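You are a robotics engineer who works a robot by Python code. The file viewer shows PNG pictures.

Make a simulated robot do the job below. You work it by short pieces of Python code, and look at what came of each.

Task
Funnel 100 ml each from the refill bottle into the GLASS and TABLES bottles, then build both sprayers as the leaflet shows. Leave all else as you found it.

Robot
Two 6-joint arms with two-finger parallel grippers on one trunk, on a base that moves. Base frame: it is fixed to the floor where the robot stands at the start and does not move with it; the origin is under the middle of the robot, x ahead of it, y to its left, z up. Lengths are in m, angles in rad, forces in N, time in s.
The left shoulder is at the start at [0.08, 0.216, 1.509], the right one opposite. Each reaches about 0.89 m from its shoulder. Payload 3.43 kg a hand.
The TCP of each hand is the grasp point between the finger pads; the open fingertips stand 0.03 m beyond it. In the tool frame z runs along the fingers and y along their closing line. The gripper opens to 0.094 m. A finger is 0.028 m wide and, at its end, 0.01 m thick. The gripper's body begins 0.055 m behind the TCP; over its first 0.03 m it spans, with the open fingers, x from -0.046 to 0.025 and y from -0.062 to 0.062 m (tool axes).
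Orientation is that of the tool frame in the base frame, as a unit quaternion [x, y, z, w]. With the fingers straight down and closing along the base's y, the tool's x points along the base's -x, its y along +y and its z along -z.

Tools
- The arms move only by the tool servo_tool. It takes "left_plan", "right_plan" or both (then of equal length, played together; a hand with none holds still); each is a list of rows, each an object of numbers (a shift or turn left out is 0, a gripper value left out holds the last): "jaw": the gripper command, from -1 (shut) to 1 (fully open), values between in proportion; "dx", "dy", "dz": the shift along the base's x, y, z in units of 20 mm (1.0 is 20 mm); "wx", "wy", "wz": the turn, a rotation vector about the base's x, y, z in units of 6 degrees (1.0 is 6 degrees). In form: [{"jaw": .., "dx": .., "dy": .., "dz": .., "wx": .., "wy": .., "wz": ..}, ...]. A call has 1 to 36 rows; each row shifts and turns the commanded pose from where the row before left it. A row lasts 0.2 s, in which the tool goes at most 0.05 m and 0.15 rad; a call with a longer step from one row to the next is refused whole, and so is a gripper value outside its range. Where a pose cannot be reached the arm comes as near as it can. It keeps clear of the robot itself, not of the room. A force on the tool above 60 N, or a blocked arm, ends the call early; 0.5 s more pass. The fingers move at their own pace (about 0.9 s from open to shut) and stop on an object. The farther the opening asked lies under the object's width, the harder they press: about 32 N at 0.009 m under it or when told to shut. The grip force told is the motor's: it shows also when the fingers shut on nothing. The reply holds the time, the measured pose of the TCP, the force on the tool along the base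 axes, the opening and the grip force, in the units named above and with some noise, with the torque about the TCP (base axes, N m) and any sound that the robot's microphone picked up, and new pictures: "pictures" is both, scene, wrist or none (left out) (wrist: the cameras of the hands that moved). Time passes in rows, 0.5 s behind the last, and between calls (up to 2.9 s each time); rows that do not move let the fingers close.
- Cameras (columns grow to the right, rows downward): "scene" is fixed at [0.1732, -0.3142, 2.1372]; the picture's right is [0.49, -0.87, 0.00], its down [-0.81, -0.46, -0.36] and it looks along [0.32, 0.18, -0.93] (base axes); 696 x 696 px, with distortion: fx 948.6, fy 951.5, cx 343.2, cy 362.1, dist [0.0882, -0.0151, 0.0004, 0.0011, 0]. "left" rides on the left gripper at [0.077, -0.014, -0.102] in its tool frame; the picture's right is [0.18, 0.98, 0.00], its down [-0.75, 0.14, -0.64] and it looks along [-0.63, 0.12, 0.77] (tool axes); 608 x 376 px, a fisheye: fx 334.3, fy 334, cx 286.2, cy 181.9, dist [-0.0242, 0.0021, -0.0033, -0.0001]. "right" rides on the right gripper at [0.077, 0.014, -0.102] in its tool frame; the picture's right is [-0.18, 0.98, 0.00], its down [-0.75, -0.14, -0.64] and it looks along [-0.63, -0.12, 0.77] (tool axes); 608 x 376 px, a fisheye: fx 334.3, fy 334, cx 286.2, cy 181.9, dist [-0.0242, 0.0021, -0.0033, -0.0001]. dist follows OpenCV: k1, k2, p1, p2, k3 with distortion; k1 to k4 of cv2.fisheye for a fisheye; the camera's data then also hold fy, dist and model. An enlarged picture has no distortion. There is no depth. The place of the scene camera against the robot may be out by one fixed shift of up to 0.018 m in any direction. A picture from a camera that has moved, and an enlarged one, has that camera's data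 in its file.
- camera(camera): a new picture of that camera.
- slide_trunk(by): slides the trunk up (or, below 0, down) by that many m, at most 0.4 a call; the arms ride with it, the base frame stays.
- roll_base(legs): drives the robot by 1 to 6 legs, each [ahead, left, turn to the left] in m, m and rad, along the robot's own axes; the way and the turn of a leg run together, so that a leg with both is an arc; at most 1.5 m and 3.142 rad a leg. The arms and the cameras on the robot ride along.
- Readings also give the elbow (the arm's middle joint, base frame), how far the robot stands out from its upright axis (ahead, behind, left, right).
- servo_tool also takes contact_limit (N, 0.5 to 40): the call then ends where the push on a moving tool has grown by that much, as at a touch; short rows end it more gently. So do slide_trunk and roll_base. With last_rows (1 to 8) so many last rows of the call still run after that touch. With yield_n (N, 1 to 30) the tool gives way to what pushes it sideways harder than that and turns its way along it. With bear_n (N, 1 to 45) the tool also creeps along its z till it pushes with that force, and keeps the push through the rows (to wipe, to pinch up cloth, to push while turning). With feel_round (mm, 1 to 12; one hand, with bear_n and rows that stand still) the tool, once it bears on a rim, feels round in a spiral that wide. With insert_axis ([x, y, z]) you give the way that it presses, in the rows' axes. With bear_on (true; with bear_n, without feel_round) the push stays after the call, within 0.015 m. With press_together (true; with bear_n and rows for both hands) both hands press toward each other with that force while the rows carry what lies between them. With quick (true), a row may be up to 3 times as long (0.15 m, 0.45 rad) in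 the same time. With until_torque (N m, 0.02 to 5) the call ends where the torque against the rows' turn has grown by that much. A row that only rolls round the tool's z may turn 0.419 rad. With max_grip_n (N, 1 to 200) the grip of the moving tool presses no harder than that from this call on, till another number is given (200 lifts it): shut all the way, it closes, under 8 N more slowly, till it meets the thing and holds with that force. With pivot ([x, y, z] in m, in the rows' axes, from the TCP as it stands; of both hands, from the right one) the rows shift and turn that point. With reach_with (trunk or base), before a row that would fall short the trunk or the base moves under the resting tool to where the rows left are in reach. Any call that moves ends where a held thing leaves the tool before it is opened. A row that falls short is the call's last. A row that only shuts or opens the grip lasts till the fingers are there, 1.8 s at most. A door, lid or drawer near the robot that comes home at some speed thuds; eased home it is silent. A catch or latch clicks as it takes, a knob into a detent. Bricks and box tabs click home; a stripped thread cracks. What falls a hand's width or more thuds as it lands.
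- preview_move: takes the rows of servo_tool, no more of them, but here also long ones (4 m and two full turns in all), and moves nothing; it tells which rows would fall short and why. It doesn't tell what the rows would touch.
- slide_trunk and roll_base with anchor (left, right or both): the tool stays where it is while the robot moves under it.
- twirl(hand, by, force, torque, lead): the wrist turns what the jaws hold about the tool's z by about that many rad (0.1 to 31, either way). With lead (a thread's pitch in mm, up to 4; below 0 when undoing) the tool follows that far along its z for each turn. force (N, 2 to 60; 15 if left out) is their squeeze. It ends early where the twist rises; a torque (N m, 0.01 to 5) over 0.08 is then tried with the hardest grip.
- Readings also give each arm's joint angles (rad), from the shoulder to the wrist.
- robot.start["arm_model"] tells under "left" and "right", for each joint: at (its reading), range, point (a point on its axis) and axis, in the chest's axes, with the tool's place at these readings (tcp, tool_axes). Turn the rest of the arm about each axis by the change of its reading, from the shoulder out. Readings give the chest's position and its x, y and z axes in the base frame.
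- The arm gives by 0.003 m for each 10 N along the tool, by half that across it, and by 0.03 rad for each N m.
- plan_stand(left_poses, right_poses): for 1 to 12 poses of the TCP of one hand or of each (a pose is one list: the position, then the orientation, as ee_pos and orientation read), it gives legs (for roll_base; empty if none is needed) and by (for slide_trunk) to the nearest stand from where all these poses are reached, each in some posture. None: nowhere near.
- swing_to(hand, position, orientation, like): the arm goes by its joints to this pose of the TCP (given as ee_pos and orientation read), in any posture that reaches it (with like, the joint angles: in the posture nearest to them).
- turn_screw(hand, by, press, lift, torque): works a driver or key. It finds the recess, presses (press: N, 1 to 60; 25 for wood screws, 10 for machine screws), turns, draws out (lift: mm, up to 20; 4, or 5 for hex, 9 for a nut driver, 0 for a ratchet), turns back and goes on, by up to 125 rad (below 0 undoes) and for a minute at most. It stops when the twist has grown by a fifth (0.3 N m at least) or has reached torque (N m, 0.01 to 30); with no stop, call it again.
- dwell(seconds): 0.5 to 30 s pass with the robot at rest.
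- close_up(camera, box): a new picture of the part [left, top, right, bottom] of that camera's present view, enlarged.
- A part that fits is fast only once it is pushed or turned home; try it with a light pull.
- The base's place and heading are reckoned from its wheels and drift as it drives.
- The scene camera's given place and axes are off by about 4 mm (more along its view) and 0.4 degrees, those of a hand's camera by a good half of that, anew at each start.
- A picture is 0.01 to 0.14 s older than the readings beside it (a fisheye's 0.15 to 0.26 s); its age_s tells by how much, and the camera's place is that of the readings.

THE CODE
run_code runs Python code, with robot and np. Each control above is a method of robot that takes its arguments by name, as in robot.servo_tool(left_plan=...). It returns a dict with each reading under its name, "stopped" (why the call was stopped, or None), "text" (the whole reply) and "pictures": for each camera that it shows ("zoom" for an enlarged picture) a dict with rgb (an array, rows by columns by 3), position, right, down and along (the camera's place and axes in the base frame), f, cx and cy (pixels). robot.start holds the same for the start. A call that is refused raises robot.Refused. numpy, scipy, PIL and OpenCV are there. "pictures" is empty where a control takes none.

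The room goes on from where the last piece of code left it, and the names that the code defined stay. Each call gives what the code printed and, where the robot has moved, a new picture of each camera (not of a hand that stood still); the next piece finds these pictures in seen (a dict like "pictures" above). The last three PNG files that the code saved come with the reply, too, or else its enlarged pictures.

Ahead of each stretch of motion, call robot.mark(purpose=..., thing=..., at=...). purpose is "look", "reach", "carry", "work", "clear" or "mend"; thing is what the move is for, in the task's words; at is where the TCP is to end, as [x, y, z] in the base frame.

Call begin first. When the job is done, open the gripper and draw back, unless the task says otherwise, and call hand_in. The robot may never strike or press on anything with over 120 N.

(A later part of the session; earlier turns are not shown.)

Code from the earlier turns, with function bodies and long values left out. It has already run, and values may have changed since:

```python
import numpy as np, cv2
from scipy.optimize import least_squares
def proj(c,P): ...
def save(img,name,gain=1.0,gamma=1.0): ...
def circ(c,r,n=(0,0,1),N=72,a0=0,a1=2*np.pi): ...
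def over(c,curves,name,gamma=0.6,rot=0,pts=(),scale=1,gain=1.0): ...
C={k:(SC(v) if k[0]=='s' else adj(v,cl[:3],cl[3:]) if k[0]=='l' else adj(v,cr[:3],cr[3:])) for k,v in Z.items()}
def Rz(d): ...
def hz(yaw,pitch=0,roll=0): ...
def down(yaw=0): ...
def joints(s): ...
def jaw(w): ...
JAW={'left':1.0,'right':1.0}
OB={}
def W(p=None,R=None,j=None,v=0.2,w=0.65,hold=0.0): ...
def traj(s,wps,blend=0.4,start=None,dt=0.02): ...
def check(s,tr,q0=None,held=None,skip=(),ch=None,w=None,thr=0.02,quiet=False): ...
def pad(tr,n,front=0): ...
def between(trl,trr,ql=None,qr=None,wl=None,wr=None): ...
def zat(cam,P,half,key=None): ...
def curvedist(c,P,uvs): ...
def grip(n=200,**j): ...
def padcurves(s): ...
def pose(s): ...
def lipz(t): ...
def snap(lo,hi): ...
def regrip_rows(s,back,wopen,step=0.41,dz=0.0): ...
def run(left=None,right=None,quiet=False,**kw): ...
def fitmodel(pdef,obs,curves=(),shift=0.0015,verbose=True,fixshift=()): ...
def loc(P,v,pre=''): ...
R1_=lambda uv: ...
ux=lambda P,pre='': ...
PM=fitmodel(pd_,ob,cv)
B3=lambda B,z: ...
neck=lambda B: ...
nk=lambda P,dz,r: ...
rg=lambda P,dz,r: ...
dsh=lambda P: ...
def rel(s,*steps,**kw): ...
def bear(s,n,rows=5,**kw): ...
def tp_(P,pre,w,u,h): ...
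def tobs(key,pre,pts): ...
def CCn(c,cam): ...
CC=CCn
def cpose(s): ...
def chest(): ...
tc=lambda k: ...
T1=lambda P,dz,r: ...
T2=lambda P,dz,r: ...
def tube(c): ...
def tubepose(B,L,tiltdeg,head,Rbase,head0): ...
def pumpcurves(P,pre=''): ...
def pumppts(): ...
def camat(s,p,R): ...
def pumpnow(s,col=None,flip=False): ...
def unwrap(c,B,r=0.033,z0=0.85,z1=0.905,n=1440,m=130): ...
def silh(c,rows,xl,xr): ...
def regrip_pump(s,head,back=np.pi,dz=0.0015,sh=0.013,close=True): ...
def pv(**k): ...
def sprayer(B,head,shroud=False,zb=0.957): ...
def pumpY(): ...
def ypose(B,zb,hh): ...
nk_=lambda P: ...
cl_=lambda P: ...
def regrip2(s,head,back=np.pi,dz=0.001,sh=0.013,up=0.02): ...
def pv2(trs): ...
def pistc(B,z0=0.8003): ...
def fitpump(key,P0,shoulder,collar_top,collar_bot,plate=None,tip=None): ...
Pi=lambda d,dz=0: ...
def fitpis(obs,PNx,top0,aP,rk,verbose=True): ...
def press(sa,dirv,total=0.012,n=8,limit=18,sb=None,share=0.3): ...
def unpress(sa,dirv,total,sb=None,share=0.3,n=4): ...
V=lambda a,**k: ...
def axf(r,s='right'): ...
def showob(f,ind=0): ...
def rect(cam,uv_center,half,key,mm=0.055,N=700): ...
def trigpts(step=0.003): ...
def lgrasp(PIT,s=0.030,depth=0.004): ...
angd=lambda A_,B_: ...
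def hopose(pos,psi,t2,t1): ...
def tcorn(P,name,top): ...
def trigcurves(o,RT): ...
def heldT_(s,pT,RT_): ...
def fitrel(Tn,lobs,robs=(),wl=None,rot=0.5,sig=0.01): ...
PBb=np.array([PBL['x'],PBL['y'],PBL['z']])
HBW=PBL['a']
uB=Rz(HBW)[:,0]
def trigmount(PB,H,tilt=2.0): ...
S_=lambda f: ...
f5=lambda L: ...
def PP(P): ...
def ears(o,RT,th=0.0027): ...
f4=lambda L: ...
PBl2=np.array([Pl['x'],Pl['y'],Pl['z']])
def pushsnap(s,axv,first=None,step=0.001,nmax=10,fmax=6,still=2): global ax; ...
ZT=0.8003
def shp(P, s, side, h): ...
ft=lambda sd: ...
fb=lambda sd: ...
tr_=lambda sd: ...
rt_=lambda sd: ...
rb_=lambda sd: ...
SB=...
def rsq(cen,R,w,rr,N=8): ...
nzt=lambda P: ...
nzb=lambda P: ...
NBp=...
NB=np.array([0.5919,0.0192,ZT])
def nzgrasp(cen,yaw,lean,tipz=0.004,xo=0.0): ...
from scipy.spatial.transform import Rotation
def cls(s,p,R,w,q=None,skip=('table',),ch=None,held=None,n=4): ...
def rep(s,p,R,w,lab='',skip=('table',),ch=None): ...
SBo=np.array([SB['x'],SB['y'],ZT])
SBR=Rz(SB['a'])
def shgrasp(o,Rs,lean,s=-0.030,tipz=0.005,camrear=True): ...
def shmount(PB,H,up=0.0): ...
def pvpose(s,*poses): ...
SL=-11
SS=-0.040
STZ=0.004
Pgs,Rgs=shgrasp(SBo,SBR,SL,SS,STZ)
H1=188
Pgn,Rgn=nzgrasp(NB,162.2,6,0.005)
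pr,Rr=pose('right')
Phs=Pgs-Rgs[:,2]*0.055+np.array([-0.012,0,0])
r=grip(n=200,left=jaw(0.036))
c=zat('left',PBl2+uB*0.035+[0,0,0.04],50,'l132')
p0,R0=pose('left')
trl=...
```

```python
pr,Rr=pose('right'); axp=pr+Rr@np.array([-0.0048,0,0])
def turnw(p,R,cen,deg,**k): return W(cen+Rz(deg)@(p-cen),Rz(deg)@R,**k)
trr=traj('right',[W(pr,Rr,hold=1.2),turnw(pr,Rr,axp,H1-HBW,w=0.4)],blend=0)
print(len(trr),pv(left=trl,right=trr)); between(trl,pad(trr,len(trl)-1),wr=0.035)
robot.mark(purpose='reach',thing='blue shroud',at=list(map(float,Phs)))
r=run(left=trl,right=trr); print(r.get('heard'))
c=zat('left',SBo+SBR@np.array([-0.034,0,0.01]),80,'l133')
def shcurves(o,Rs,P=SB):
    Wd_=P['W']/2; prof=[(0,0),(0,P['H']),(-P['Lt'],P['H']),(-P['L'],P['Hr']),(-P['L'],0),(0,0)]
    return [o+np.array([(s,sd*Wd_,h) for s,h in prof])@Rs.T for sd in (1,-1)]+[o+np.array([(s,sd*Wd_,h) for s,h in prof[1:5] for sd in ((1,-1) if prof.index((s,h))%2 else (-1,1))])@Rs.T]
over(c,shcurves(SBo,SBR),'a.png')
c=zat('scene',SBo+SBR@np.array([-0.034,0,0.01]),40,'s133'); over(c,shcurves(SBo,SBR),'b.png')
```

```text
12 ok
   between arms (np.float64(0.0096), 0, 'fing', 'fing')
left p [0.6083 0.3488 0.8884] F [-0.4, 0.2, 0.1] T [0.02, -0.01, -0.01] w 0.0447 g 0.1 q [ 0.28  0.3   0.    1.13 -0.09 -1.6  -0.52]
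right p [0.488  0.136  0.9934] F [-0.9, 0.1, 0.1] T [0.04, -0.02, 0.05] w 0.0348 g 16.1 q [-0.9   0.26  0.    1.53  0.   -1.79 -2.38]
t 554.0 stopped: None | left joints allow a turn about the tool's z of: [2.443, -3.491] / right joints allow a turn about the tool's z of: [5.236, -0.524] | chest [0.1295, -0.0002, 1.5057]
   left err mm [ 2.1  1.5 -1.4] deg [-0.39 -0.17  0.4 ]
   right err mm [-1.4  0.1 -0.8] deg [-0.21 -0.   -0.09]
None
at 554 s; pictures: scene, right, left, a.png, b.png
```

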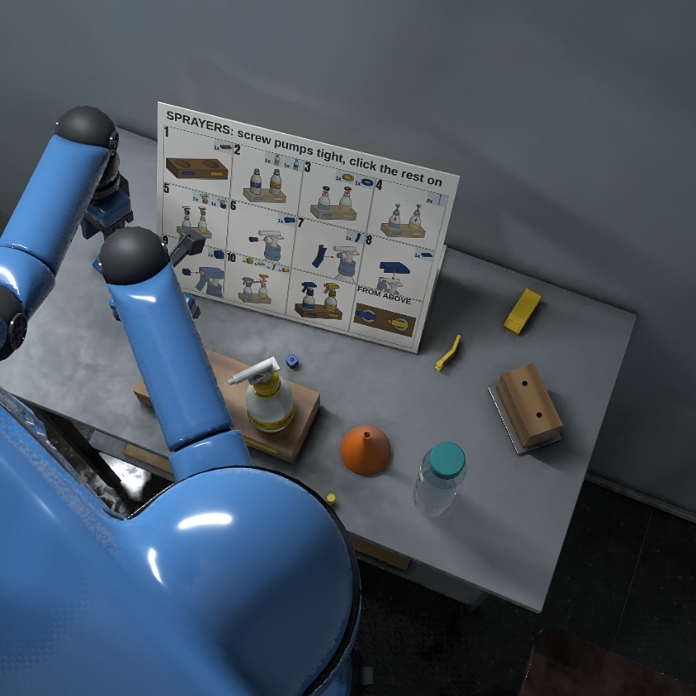

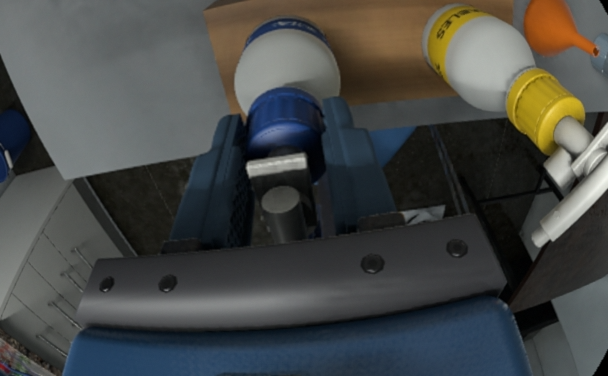

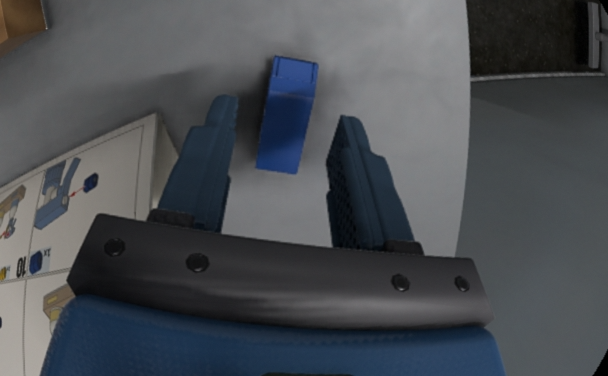

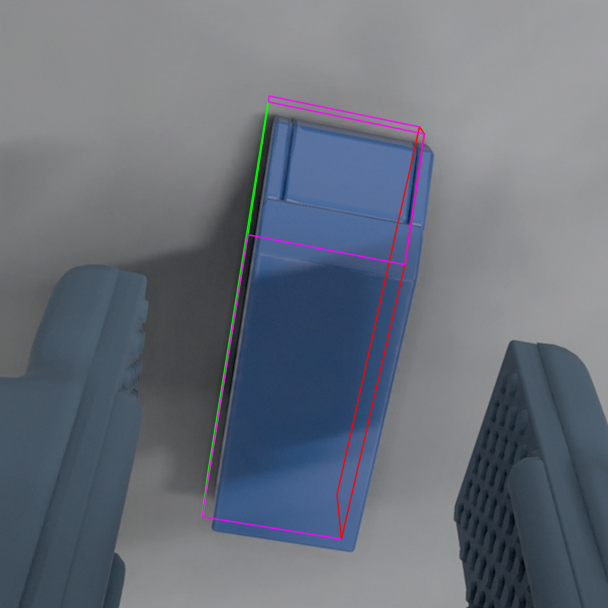

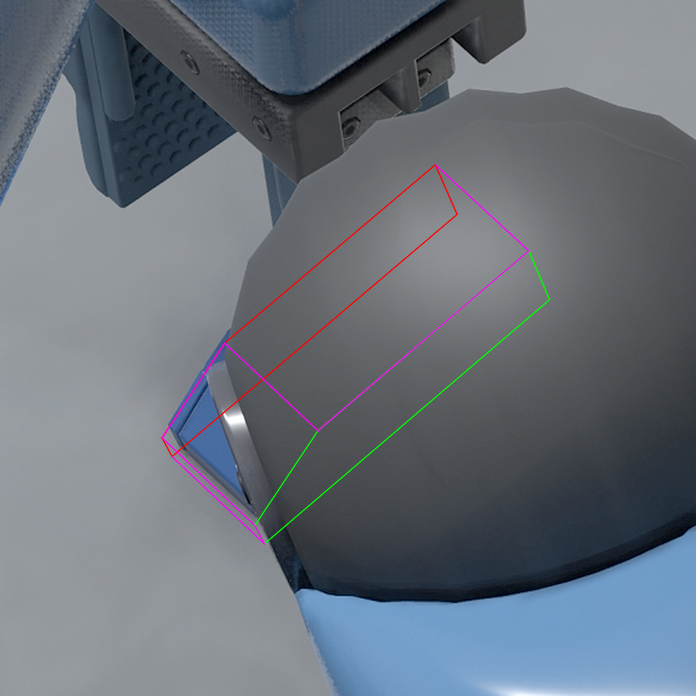

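```python
def fitshroud(key,o0,a0,pts,zs=0.003,dims=True):
    def sp(P,s,side,h): return np.array([P['x'],P['y'],P['z']])+Rz(P['a'])@np.array([s,side*P['W']/2,h])
    fn=dict(ft=lambda P,sd:sp(P,0,sd,SB['H']),fb=lambda P,sd:sp(P,0,sd,0),tr=lambda P,sd:sp(P,-P['Lt'],sd,SB['H']),rt=lambda P,sd:sp(P,-P['L'],sd,SB['Hr']),rb=lambda P,sd:sp(P,-P['L'],sd,0))
    ob=[(key,lambda P,n=n,sd=sd:fn[n](P,sd),uv) for n,sd,uv in pts]
    return fitmodel(dict(x=(o0[0],0.01),y=(o0[1],0.01),z=(o0[2],zs),a=(a0,10),W=(SB['W'],0.0004),L=(SB['L'],0.0005),Lt=(SB['Lt'],0.0005)),ob,fixshift=(key,))
S2=fitshroud('l133',SBo,SB['a'],[('ft',-1,(212,530)),('ft',1,(354,551)),('tr',-1,(257,254)),('tr',1,(416,282)),('rt',-1,(274,119)),('rt',1,(433,152))])
So=np.array([S2['x'],S2['y'],S2['z']]); SR=Rz(S2['a'])
over(C['l133'],shcurves(So,SR),'a.png')
Pgs,Rgs=shgrasp(So,SR,SL,SS,STZ); rep('left',Pgs,Rgs,0.04,'pick',skip=())
print('finger corner above table (in this view)',round((STZ-0.014*np.sin(np.radians(11)))*1000,1))
```

```text
{'x': (0.6419, 0.0006), 'y': (0.3441, 0.0002), 'z': (0.8001, 0.0012), 'a': (-14.0055, 0.2191), 'W': (0.0257, 0.0003), 'L': (0.0681, 0.0004), 'Lt': (0.0497, 0.0003)}
shifts []
[('l133', (212, 530), [0.4, 0.1]), ('l133', (354, 551), [-0.2, 0.4]), ('l133', (257, 254), [-1.0, -0.5]), ('l133', (416, 282), [-1.0, -0.1]), ('l133', (274, 119), [1.5, 1.5]), ('l133', (433, 152), [0.4, -1.1])]
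pick left [0.609 0.352 0.834] [([0.28, 0.41, 0.0, 0.78, -0.1, -1.35, -0.5], 0.65)] [('fing/table', 1), ('body/leaflet', 11), ('fing/leaflet', 28), ('fing/leafbase', 33)]
finger corner above table (in this view) 1.3
at 554 s; pictures: a.png
```

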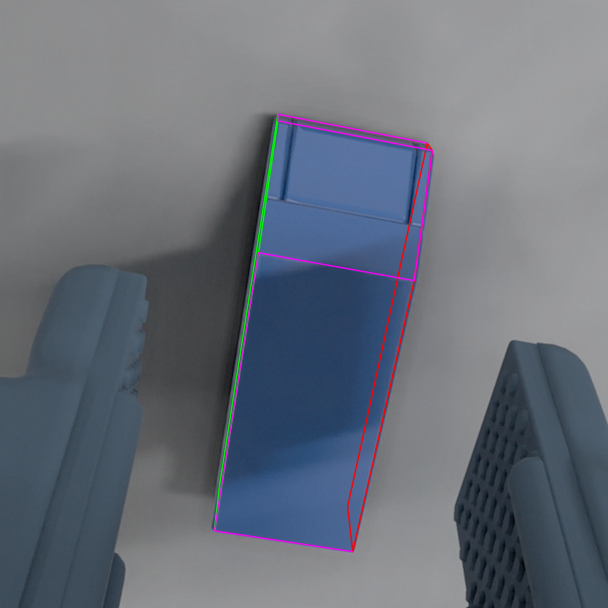

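```python
STZ=0.0065
Pgs,Rgs=shgrasp(So,SR,SL,SS,STZ)
OB['bspray']=sprayer(PBb,H1,True)
pr,Rr=pose('right'); u1=Rz(H1)[:,0]
Phn=Pgn-Rgn[:,2]*0.05
trr=traj('right',[W(pr-u1*0.065+[0,0,0.012],v=0.12),W(np.array([0.60,0.06,0.96]),Rgn,j=jaw(0.04)),W(Phn,Rgn,j=jaw(0.034))],blend=0.35)
JAW['right']=jaw(0.06); trr=traj('right',[W(pr-u1*0.065+[0,0,0.012],v=0.12),W(np.array([0.60,0.06,0.96]),Rgn,j=jaw(0.04)),W(Phn,Rgn,j=jaw(0.034))],blend=0.35)
check('right',trr,thr=0.02,skip=('table',))
trl=traj('left',[W(Pgs-Rgs[:,2]*0.025,Rgs,j=jaw(0.04),v=0.08),W(Pgs,Rgs,v=0.05)])
print(pv(left=trl,right=trr),len(trl),len(trr))
```

```text
right rows 11 ikerr 0.0000@0 margin 0.22 max dq 0.08 q_end [-0.5   0.37  0.    1.02  0.08 -1.46 -2.34]
   near: [('fing', 'bspray', np.float64(9.5), 1), ('fing', 'glass', np.float64(12.8), 0)]
ok 8 12
at 554 s; pictures: scene
```

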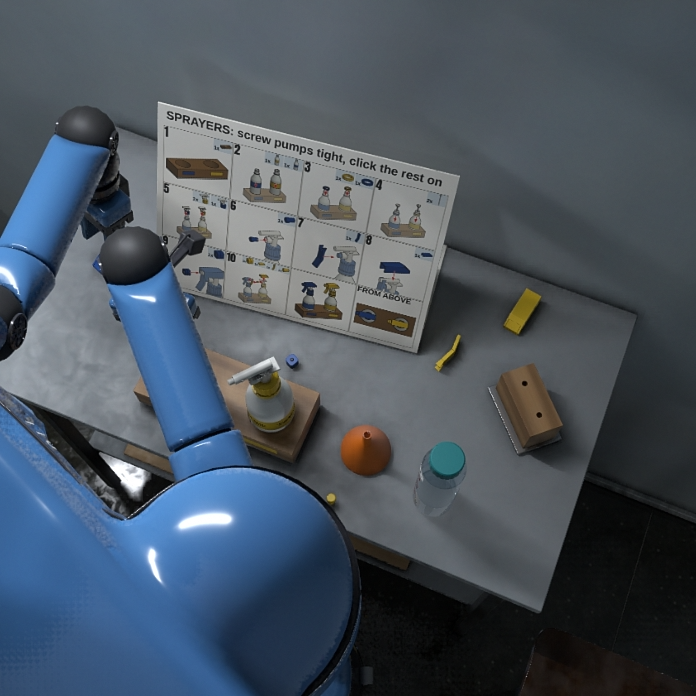

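```python
robot.mark(purpose='clear',thing='blue pump collar',at=list(map(float,pr-u1*0.065+[0,0,0.012])))
r=grip(n=200,right=jaw(0.06)); print(r.get('heard'))
c=zat('right',PBb+[0,0,0.035],70,'r134')
robot.mark(purpose='reach',thing='blue shroud (left hand), blue nozzle (right hand)',at=list(map(float,Pgs)))
r=run(left=trl,right=trr); print(r.get('heard'))
c=zat('left',So+SR@np.array([-0.034,0,0.01]),100,'l135'); over(c,shcurves(So,SR)+padcurves('left'),'a.png')
c=zat('right',NB+[0,0,0.007],35,'r135'); over(c,[nzt(NBp),nzb(NBp)],'b.png')
c=zat('scene',PBb+[0,0,0.04],45,'s135'); over(c,pumpcurves(dict(x=PBb[0],y=PBb[1],z=PBb[2],a=H1)),'c.png')
```

```text
right p [0.4881 0.136  0.9931] F [-0.8, 0.4, -0.1] T [0.01, 0.02, 0.0] w 0.0601 g 0.1 q [-0.9   0.26  0.    1.53  0.   -1.79 -2.38]
t 555.0 stopped: None | right joints allow a turn about the tool's z of: [5.236, -0.524] | chest [0.1296, -0.0002, 1.5057]
None
left p [0.61   0.3514 0.8371] F [-1.0, -0.2, 0.3] T [-0.01, 0.0, 0.01] w 0.0398 g 0.1 q [ 0.28  0.38  0.    0.84 -0.1  -1.39 -0.5 ]
right p [0.6069 0.0146 0.8851] F [0.2, -0.3, 0.3] T [0.02, -0.01, -0.01] w 0.0338 g 0.0 q [-0.49  0.38  0.    1.01  0.08 -1.47 -2.35]
t 557.4 stopped: None | left joints allow a turn about the tool's z of: [2.443, -3.491] / right joints allow a turn about the tool's z of: [5.236, -0.524] | chest [0.1308, -0.0008, 1.5043]
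   left err mm [-1.5 -0.2  0.7] deg [ 0.06 -0.02 -0.13]
   right err mm [ 2.9 -1.4  1. ] deg [0.01 0.29 0.25]
None
at 557 s; pictures: scene, right, left, a.png, b.png, c.png
```

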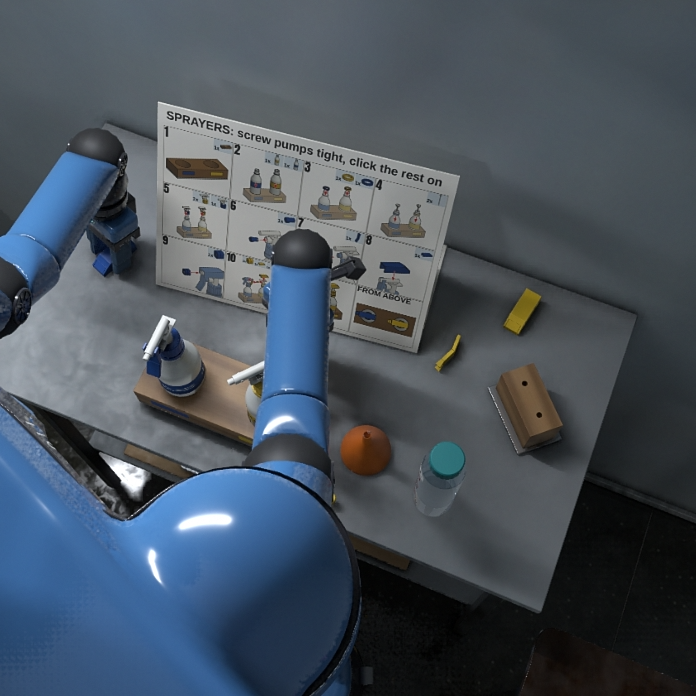

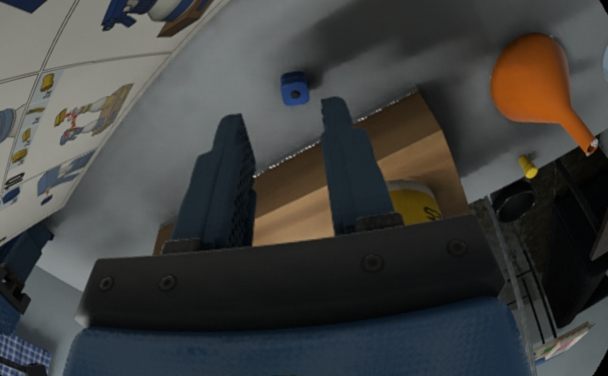

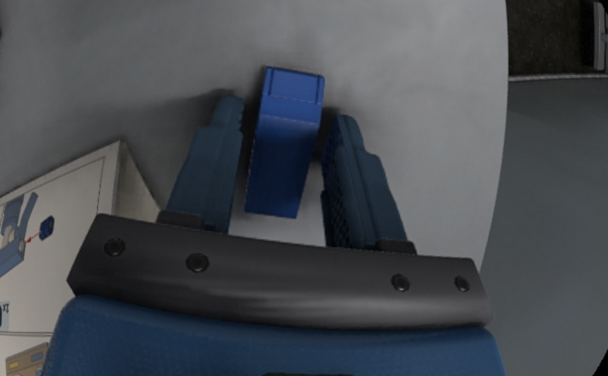

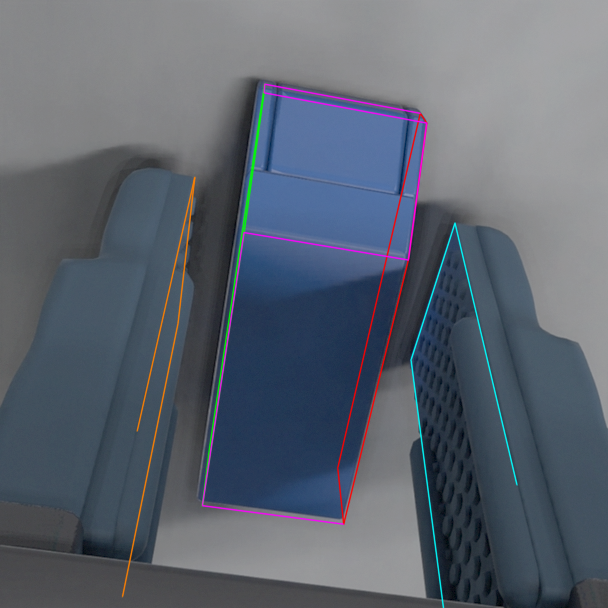

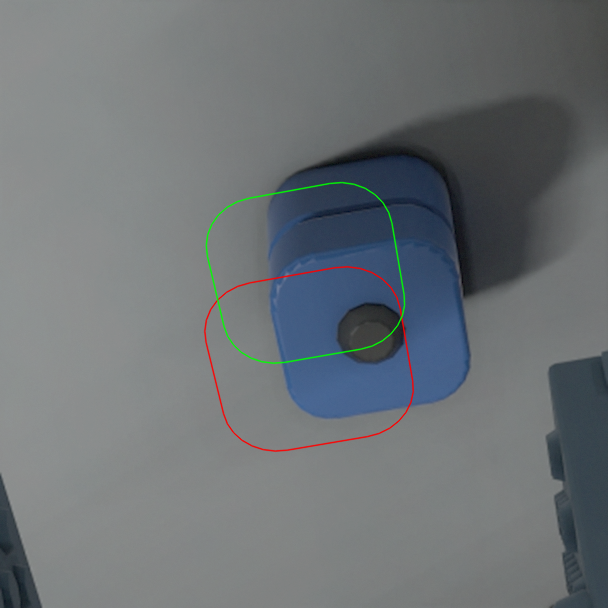

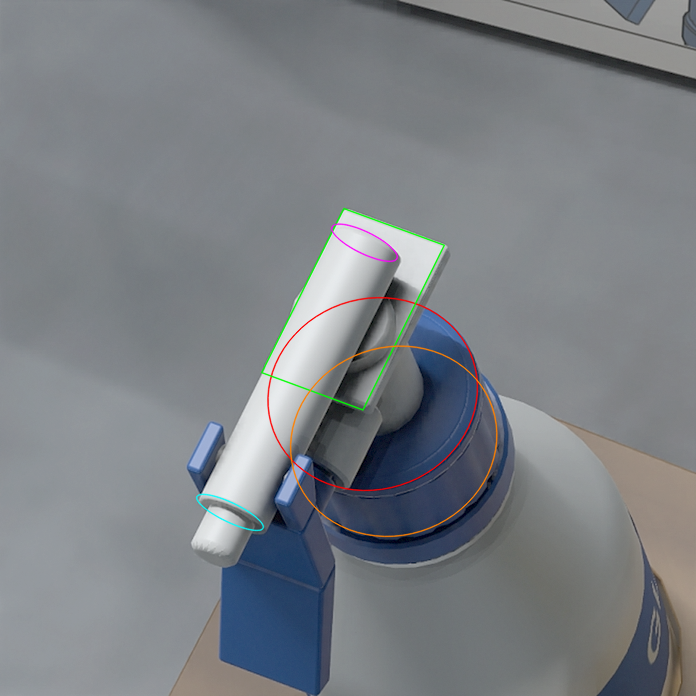

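```python
robot.mark(purpose='reach',thing='blue shroud',at=list(map(float,pose('left')[0])))
r=grip(n=6,left=-1)
c=zat('left',So+SR@np.array([-0.034,0,0.01]),100,'l136'); over(c,shcurves(So,SR),'a.png'); save(c['rgb'],'b.png',gamma=0.7)
nzt3=lambda P:rsq(np.array([P['x'],P['y'],P['z']+P['h']]),Rz(P['a']),P['w'],P['r']); nzb3=lambda P:rsq(np.array([P['x'],P['y'],P['z']]),Rz(P['a']),P['w'],P['r'])
N2=fitmodel(dict(x=(0.593,0.01),y=(0.02,0.01),z=(ZT,0.002),a=(-17.8,10),w=(0.016,0.0003),r=(0.0046,0.001),h=(0.0138,0.001)),[],
  [('r135',nzt3,[(272,300),(289,259),(340,247),(420,240),(455,268),(470,360),(455,393),(390,410),(330,418),(295,396),(281,350),(463,310)]),('r135',nzb3,[(268,215),(290,177),(340,163),(400,155),(435,168)])],fixshift=('r135',))
over(C['r135'],[nzt3(N2),nzb3(N2)],'c.png')
```

```text
left p [0.6102 0.3515 0.837 ] F [-1.3, 0.0, 0.3] T [-0.03, -0.01, -0.02] w 0.026 g 8.1 q [ 0.28  0.39  0.    0.83 -0.1  -1.39 -0.5 ]
t 559.2 stopped: None | left joints allow a turn about the tool's z of: [2.443, -3.491] | chest [0.1305, -0.0007, 1.5043]
{'x': (0.5914, 0.0012), 'y': (0.0137, 0.0005), 'z': (0.7991, 0.0023), 'a': (-18.7664, 1.155), 'w': (0.0155, 0.0003), 'r': (0.0043, 0.0004), 'h': (0.0139, 0.0003)}
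shifts []
[('r135', 'curve', [-1.4, 4.0, 1.6, -0.8, -2.1, 0.3, 2.3, 0.2, 0.8, -2.4, -1.6, -1.2]), ('r135', 'curve', [0.7, -0.1, 0.8, -0.3, -0.2])]
at 559 s; pictures: scene, left, a.png, b.png, c.png
```

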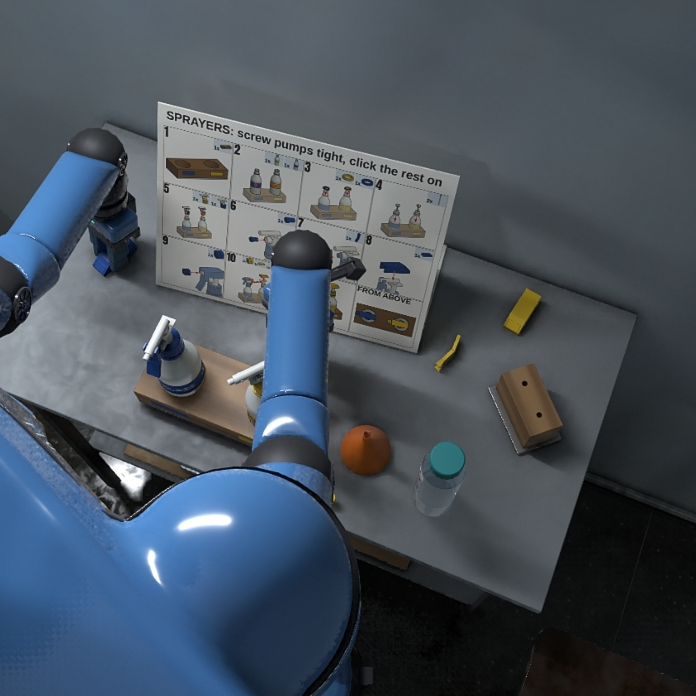

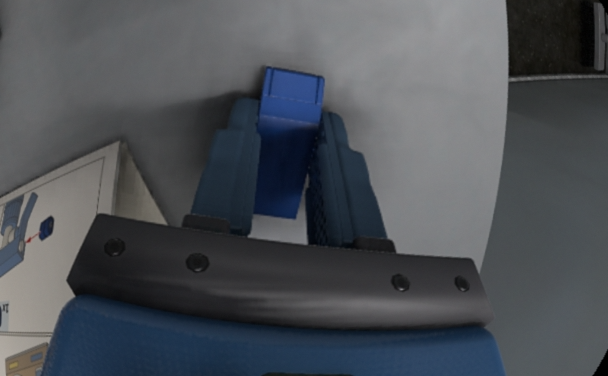

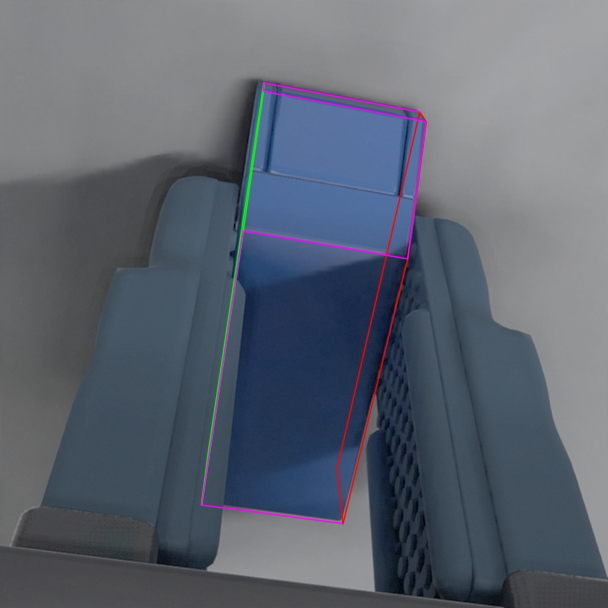

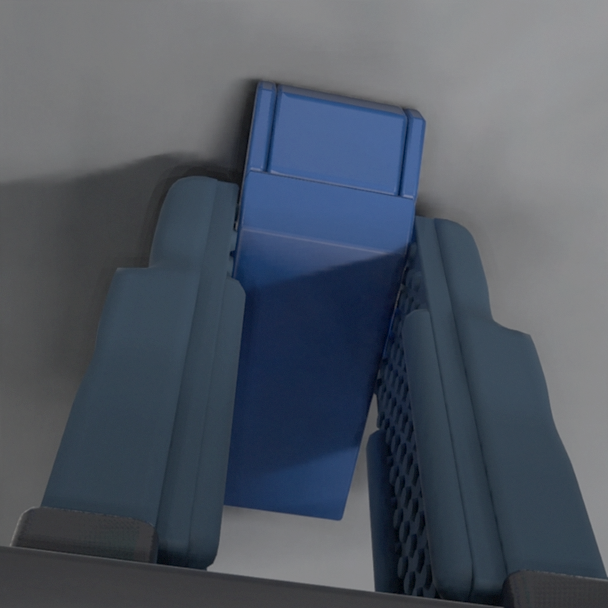

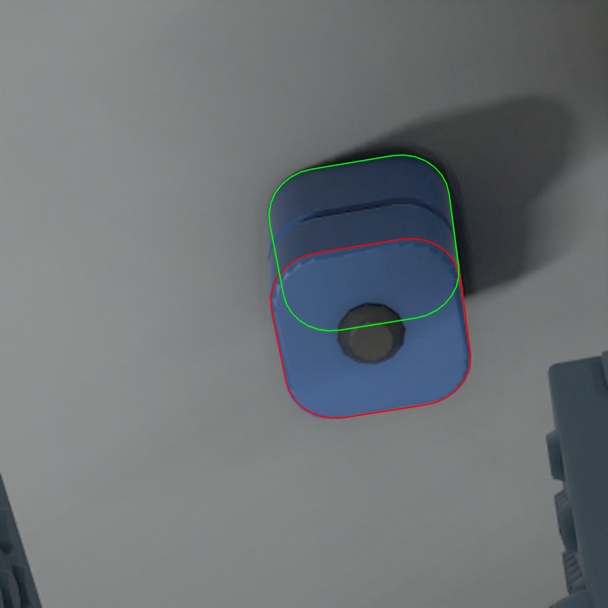

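```python
SB['W']=0.0259
S3=fitshroud('l136',So,S2['a'],[('ft',1,(341,520)),('tr',-1,(240,229)),('tr',1,(412,255)),('rt',-1,(257,84)),('rt',1,(425,117))],zs=0.0015)
def camtool(s,key):
    "tool pose that belongs to a stored picture"
    c=C[key]; now=CC(robot.camera(camera=s)['pictures'][s],s); return now
p,R=pose('left'); So3=np.array([S3['x'],S3['y'],S3['z']]); SR3=Rz(S3['a'])
sh_o=R.T@(So3-p); sh_R=R.T@SR3; print(np.round(sh_o*1000,1),np.round(sh_R,3).tolist())
def handfor(o,Rs,o_t,R_t): R=Rs@R_t.T; return o-R@o_t,R
def heldof(s,o_t,R_t): p,R=pose(s); return p+R@o_t,R@R_t
o,Rs=shmount(PBb,H1,0.03); Pph,Rph=handfor(o+u1*0.028,Rs,sh_o,sh_R); rep('left',Pph,Rph,0.026,'prehover')
heldS=np.array([sh_o+sh_R@np.array([s,sd*0.013,h]) for s in(0,-0.017,-0.034,-0.051,-0.068) for sd in(-1,0,1) for h in(0,0.0186)])
Rmid=Rz(-75)@R
trl=traj('left',[W(p+np.array([-0.025,0,0.07]),R,v=0.15),W(np.array([0.50,0.28,1.03]),Rmid,w=0.72),W(Pph+[0,0.0,0.0],Rph,w=0.72)],blend=0.4)
check('left',trl,held=heldS,thr=0.025)
NB2=np.array([N2['x'],N2['y'],ZT]); Pgn,Rgn=nzgrasp(NB2,N2['a']+180,6,0.0055)
trr=traj('right',[W(Pgn-Rgn[:,2]*0.025,Rgn,j=jaw(0.03),v=0.07),W(Pgn,Rgn,v=0.04)])
check('right',trr); between(trl,pad(trr,len(trl)-1),wl=0.026); print(pv(left=trl,right=trr),len(trl))
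```

```text
{'x': (0.6413, 0.0005), 'y': (0.3437, 0.0003), 'z': (0.8, 0.0009), 'a': (-14.0475, 0.3408), 'W': (0.0258, 0.0003), 'L': (0.0683, 0.0004), 'Lt': (0.0498, 0.0003)}
shifts []
[('l136', (341, 520), [1.2, 0.3]), ('l136', (240, 229), [-2.0, -2.0]), ('l136', (412, 255), [-5.1, 0.5]), ('l136', (257, 84), [1.6, 1.2]), ('l136', (425, 117), [0.9, -0.5])]
[-41.3   0.   29.2] [[-0.981, 0.001, 0.192], [0.002, 1.0, 0.0], [-0.192, 0.0, -0.981]]
prehover left [0.453 0.135 1.073] [([-0.4, -0.29, 0.0, 2.39, -0.1, -1.93, -2.65], 0.08)] [('fing/bspray', 13), ('fing/glass', 70), ('fing/yspray', 84), ('body/bspray', 98)]
left rows 24 ikerr 0.0000@0 margin 0.06 max dq 0.17 q_end [-0.4  -0.29  0.    2.39 -0.1  -1.93 -2.65]
   near: [('held', 'table', np.float64(0.0), 0), ('held', 'bspray', np.float64(0.2), 21), ('fing', 'table', np.float64(4.5), 0), ('fing', 'bspray', np.float64(6.1), 21), ('body', 'leaflet', np.float64(12.8), 0)]
right rows 7 ikerr 0.0000@0 margin 0.53 max dq 0.05 q_end [-0.5   0.42  0.    0.78  0.08 -1.27 -2.34]
   near: [('fing', 'table', np.float64(4.3), 7), ('body', 'tables', np.float64(17.0), 7), ('fing', 'stand', np.float64(17.9), 7)]
   between arms (np.float64(0.1059), 24, 'body', 'arm')
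ok 25
at 559 s; pictures: scene
```

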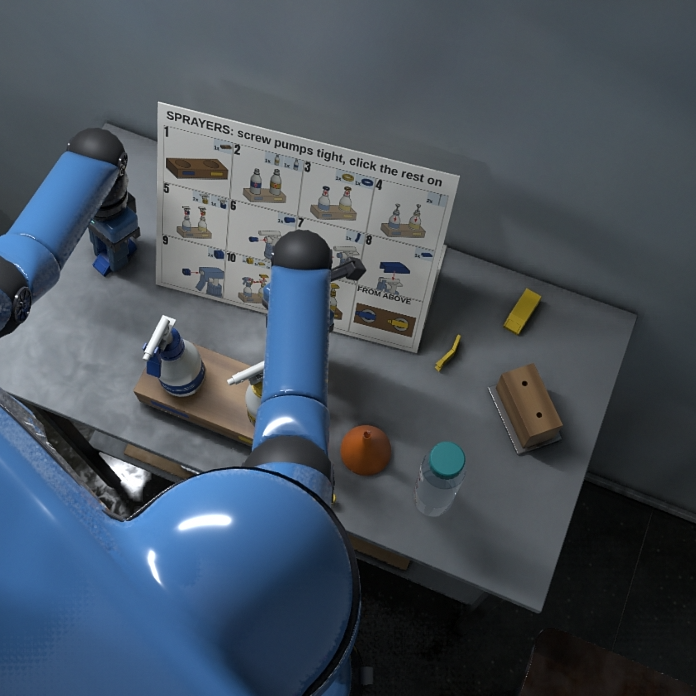

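```python
def leaned(yaw,lean,toward): 
    "fingers down at this yaw, body leaning toward the heading 'toward'"
    return Rotation.from_rotvec(np.cross([0,0,1.],Rz(toward)[:,0])*np.radians(lean)).as_matrix()@down(yaw)
trl=traj('left',[W(p+np.array([-0.025,0,0.07]),R,v=0.15),W(np.array([0.50,0.29,1.02]),leaned(-85,4,180),w=0.72),W(np.array([0.455,0.205,1.074]),leaned(-145,11,175),w=0.72),W(Pph,Rph,w=0.72,v=0.15)],blend=0.4)
check('left',trl,held=heldS,thr=0.025); t=pv(left=trl,right=trr); print(t,len(trl))
if t=='ok':
    robot.mark(purpose='carry',thing='blue shroud to the pump',at=list(map(float,Pph)))
    r=run(left=trl,right=trr); print(r.get('heard'))
    c=zat('left',PBb+[0,0,0.055],90,'l137'); P1_=dict(x=PBb[0],y=PBb[1],z=PBb[2],a=H1); over(c,pumpcurves(P1_)+shcurves(*heldof('left',sh_o,sh_R)),'a.png')
    c=zat('right',NB2+[0,0,0.007],45,'r137'); over(c,[nzt3(N2),nzb3(N2)]+padcurves('right'),'b.png')
    c=zat('scene',PBb+u1*0.02+[0,0,0.06],50,'s137'); over(c,pumpcurves(P1_)+shcurves(*heldof('left',sh_o,sh_R)),'c.png')
```

```text
left rows 24 ikerr 0.0000@0 margin 0.08 max dq 0.17 q_end [-0.4  -0.29  0.    2.39 -0.1  -1.93 -2.65]
   near: [('held', 'table', np.float64(0.0), 0), ('fing', 'table', np.float64(4.5), 0), ('held', 'bspray', np.float64(8.8), 23), ('body', 'leaflet', np.float64(12.8), 0), ('fing', 'bspray', np.float64(13.3), 24)]
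ok 25
left p [0.453  0.1332 1.0751] F [-0.8, 0.6, -0.5] T [0.02, 0.01, -0.01] w 0.026 g 8.5 q [-0.4  -0.3   0.    2.4  -0.1  -1.93 -2.65]
right p [0.6004 0.0154 0.8357] F [-0.1, 0.2, -0.4] T [0.04, -0.02, -0.02] w 0.0301 g 0.0 q [-0.5   0.43  0.    0.76  0.08 -1.26 -2.34]
t 564.4 stopped: None | left joints allow a turn about the tool's z of: [0.349, -5.585] / right joints allow a turn about the tool's z of: [5.236, -0.524] | chest [0.1305, -0.0008, 1.5043]
   left err mm [-1.7  0.6  0.4] deg [-0.23 -0.2  -0.23]
   right err mm [0.7 1.7 1. ] deg [ 0.13 -0.18 -0.22]
None
at 564 s; pictures: scene, right, left, a.png, b.png, c.png
```

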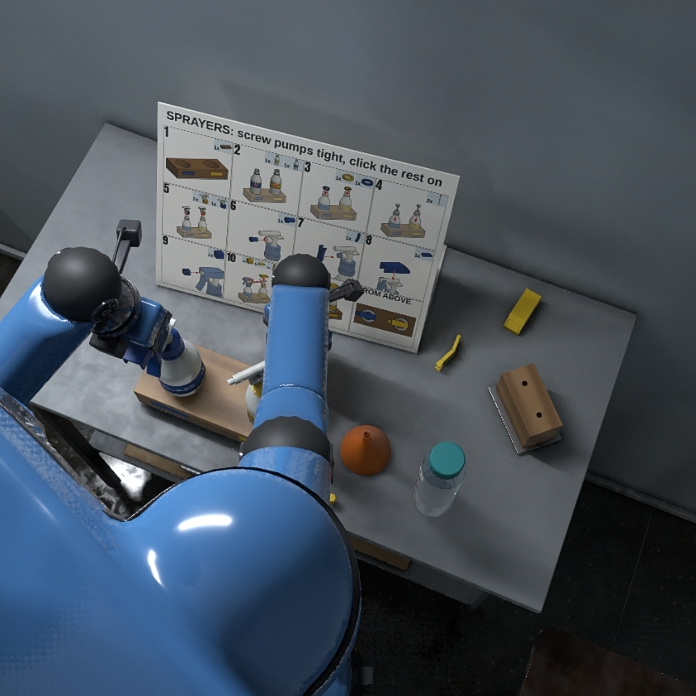

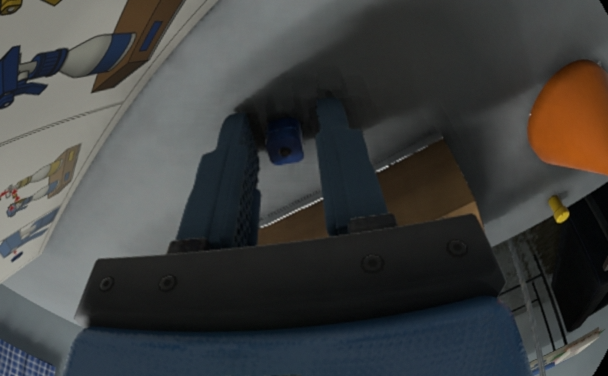

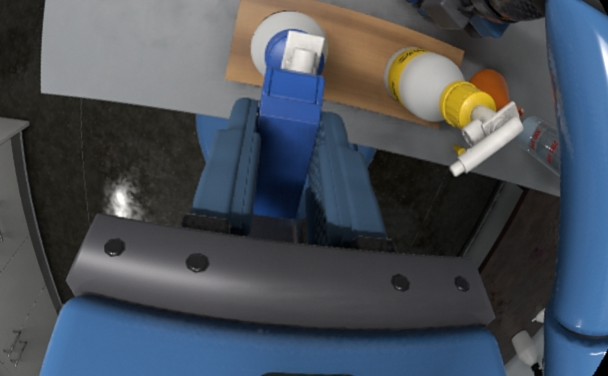

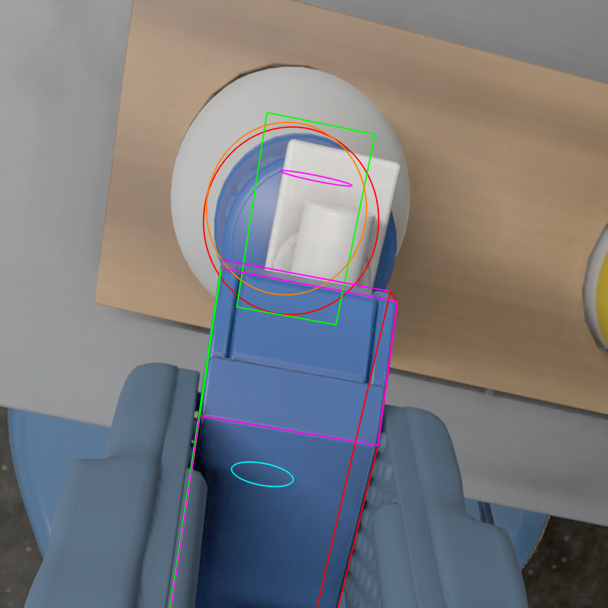

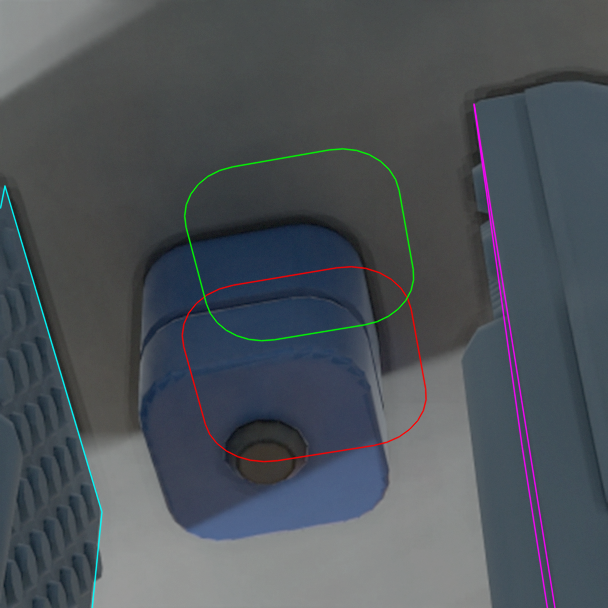

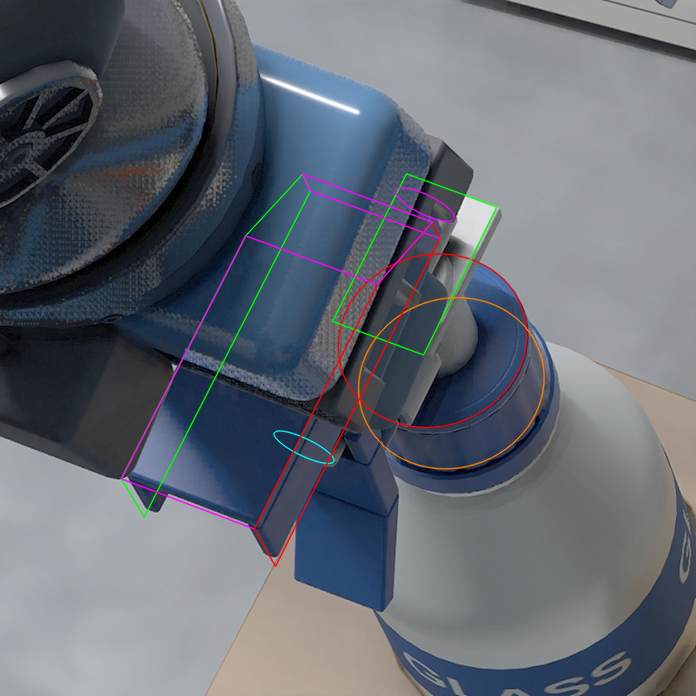

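```python
c=zat('left',PBb+u1*(-0.008)+[0,0,0.055],42,'l138'); save(c['rgb'],'a.png',gamma=1.3)
o,Rs=heldof('left',sh_o,sh_R)
c=zat('scene',o+[0,0,0.005],18,'s138'); save(c['rgb'],'b.png',gamma=0.7)
save(C['s135']['rgb'],'c.png',gamma=1.2)
N3=fitmodel(dict(x=(0.593,0.01),y=(0.02,0.01),z=(ZT,0.003),a=(-17.8,10),w=(0.016,0.0002),r=(0.0044,0.0005),h=(0.0139,0.0003)),[],
  [('r137',nzt3,[(141,415),(165,375),(230,355),(320,345),(362,378),(389,480),(370,515),(290,532),(210,540),(172,515),(155,470),(376,430)]),('r137',nzb3,[(144,290),(165,252),(230,234),(305,224),(345,240)])],fixshift=('r137',))
p,R=pose('right'); print('nozzle base in tool',np.round(R.T@(np.array([N3['x'],N3['y'],N3['z']])-p)*1000,1),'nominal',np.round(Rgn.T@(NB2-Pgn)*1000,1))
```

```text
{'x': (0.5886, 0.0011), 'y': (0.0185, 0.0006), 'z': (0.8017, 0.0016), 'a': (-17.6945, 1.5039), 'w': (0.016, 0.0002), 'r': (0.0044, 0.0003), 'h': (0.0141, 0.0003)}
shifts []
[('r137', 'curve', [-2.7, 0.4, 4.4, 3.1, -4.1, 0.3, 4.8, 1.1, 1.6, -0.8, -1.1, -4.2]), ('r137', 'curve', [-0.5, 0.9, 1.3, -0.5, -1.1])]
nozzle base in tool [-3.8 -1.6 35.6] nominal [ 0.6  0.  35.5]
at 564 s; pictures: a.png, b.png, c.png
```

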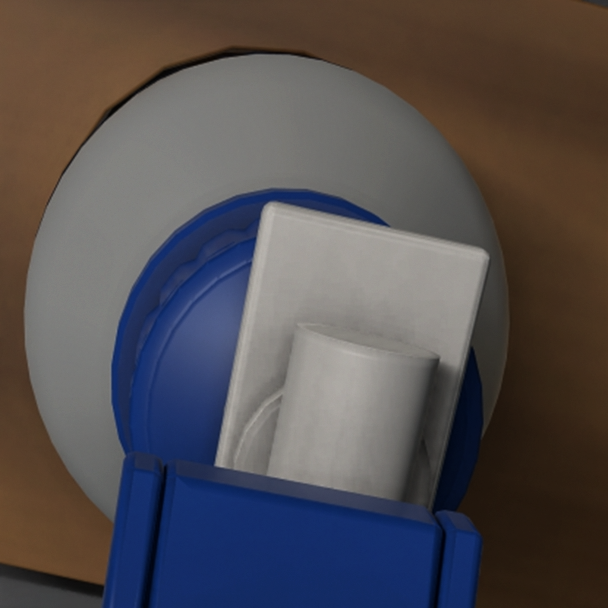

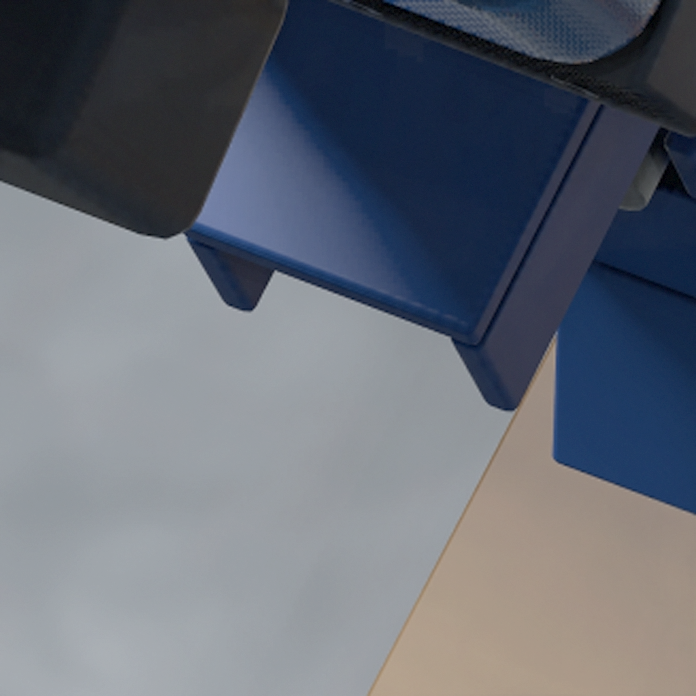

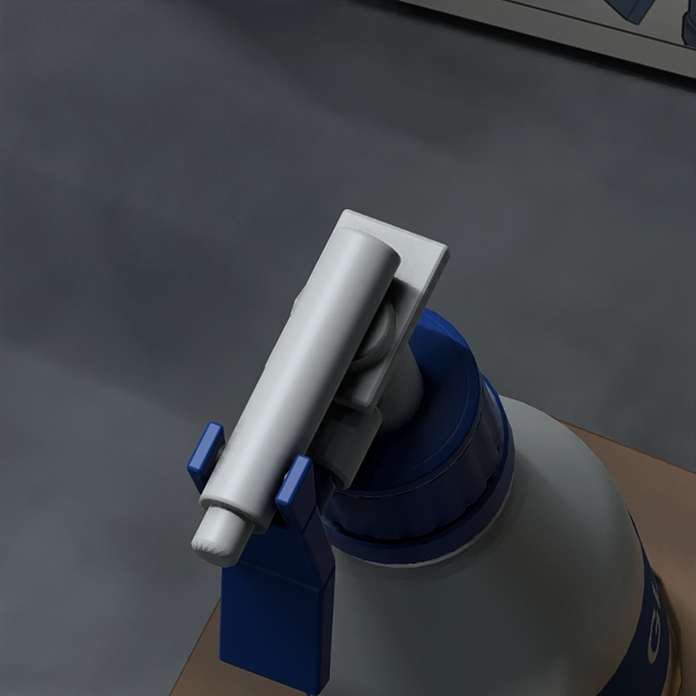

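```python
def shiftcam(key,d):
    c=dict(C[key]); c['position']=np.array(c['position'])+d; return c
def jointfit(scene_obs,hand_obs,hand_curves,held_obs,P0,o,Rs,dprior=0.004,extra=()):
    "pump pose in the scene's frame + true shift d of the hand (its camera and what it holds)"
    def res(x,lab=None):
        P=dict(x=x[0],y=x[1],z=x[2],a=x[3]); d=x[4:7]; out=[]
        for k,v,uv in scene_obs: out+=list((proj(C[k],loc(P,v))[0]-uv)/1.5)
        for k,v,uv in hand_obs: out+=list((proj(C[k],loc(P,v)-d)[0]-uv)/1.5)
        for k,fn,uvs in hand_curves: out+=list(curvedist(C[k],fn(P)-d,uvs)/1.5)
        for k,v,uv in held_obs: out+=list((proj(C[k],o+d+Rs@np.array(v))[0]-uv)/3)
        if lab is not None: lab.append(np.round(np.array(out)*1.5,1).tolist())
        return np.r_[out,(x[:3]-[P0['x'],P0['y'],P0['z']])/np.array([0.005,0.005,0.001]),(x[3]-P0['a'])/3,d/dprior]
    s=least_squares(res,np.r_[P0['x'],P0['y'],P0['z'],P0['a'],0,0,0],loss='soft_l1',x_scale=[.001,.001,.001,1,.001,.001,.001]); lab=[]; res(s.x,lab)
    sd=np.sqrt(np.diag(np.linalg.inv(s.jac.T@s.jac))); print('pump',np.round(s.x[:4],4),'d mm',np.round(s.x[4:]*1000,1),'sd',np.round(sd[4:]*1000,1),round(sd[3],2)); print(lab)
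    return dict(x=s.x[0],y=s.x[1],z=s.x[2],a=s.x[3]),s.x[4:7]
pw,pz,pu0,pu1=PM['pw'],PM['pz'],PM['pu0'],PM['pu1']
so=[('s135',[pu0,-pw,pz],(345,208)),('s135',[pu0,pw,pz],(449,246)),('s135',[pu1,pw,pz],(365,408)),('s135',[PM['b2'],0,PM['bz']],(213,553)),('s135',[PM['b1'],-PM['rb'],PM['bz']],(199,499)),('s135',[PM['b1'],PM['rb'],PM['bz']],(263,527))]
ho=[('l138',[pu0,-pw,pz],(265,199)),('l138',[pu0,pw,pz],(491,249)),('l138',[PM['b0'],-PM['rb'],PM['bz']],(297,323)),('l138',[PM['b0'],PM['rb'],PM['bz']],(440,357))]
hc=[('l138',lambda P:loc(P,[[pu0,-pw,pz],[pu1,-pw,pz]]),[(216,464),(240,335)]),('l138',lambda P:loc(P,[[pu0,pw,pz],[pu1,pw,pz]]),[(435,508),(463,380)]),
    ('l138',lambda P:circ(loc(P,[0,0,PM['hc']-0.001]),PM['rc'],N=180),[(250,237),(185,275),(145,335),(131,410)])]
w2=SB['W']/2
he=[('s138',[0,-w2,SB['H']],(186,228)),('s138',[0,w2,SB['H']],(481,343)),('s138',[0,-w2,0],(226,305)),('s138',[0,w2,0],(512,412))]
PJ,dJ=jointfit(so,ho,hc,he,P1_,o,Rs)
def togo(PJ,dJ,o,Rs):
    ot,Rt_=shmount(np.array([PJ['x'],PJ['y'],PJ['z']]),PJ['a']); e=ot-(o+dJ); print('to go (u,v,z) mm',np.round(Rt_.T@e*1000,1),'rot deg',np.round(np.degrees(Rotation.from_matrix(Rt_@Rs.T).as_rotvec()),2)); return ot-dJ,Rt_
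ot,Rt_=togo(PJ,dJ,o,Rs)
PJ2,dJ2=jointfit(so,ho,hc,[],P1_,o,Rs); togo(PJ2,dJ2,o,Rs)
```

```text
pump [  0.4845   0.1384   0.9579 187.6127] d mm [ 2.8  3.6 -8.7] sd [0.3 0.4 1.1] 0.22
[[3.5, 0.3, -0.4, -0.4, 1.1, 1.8, -0.8, -1.5, 0.9, 0.4, 1.9, -3.0, 0.3, 2.7, 0.5, -0.2, -1.6, 4.5, 3.7, 0.2, 3.6, 2.1, -2.0, -1.1, -3.0, -0.7, -3.2, -8.0, -5.9, -0.4, -7.1, -2.8, -0.7, 3.0, 0.5, 4.0]]
to go (u,v,z) mm [-26.4   4.3 -21.5] rot deg [ 0.23  0.2  -0.16]
pump [  0.4843   0.1384   0.9583 187.8136] d mm [ 2.5  3.9 -7.2] sd [0.3 0.5 1.6] 0.25
[[1.6, 0.5, -2.0, -0.5, 0.0, 2.0, -1.4, -0.8, 0.2, 1.1, 1.2, -2.5, 1.1, 3.2, -0.1, -0.9, -0.7, 4.0, 3.7, -1.0, 5.2, 3.3, -1.9, -1.4, -2.4, 0.4, -1.6, -5.9]]
to go (u,v,z) mm [-26.4   4.7 -22.7] rot deg [0.23 0.2  0.04]
at 564 s; pictures: none, as the robot has not moved
```

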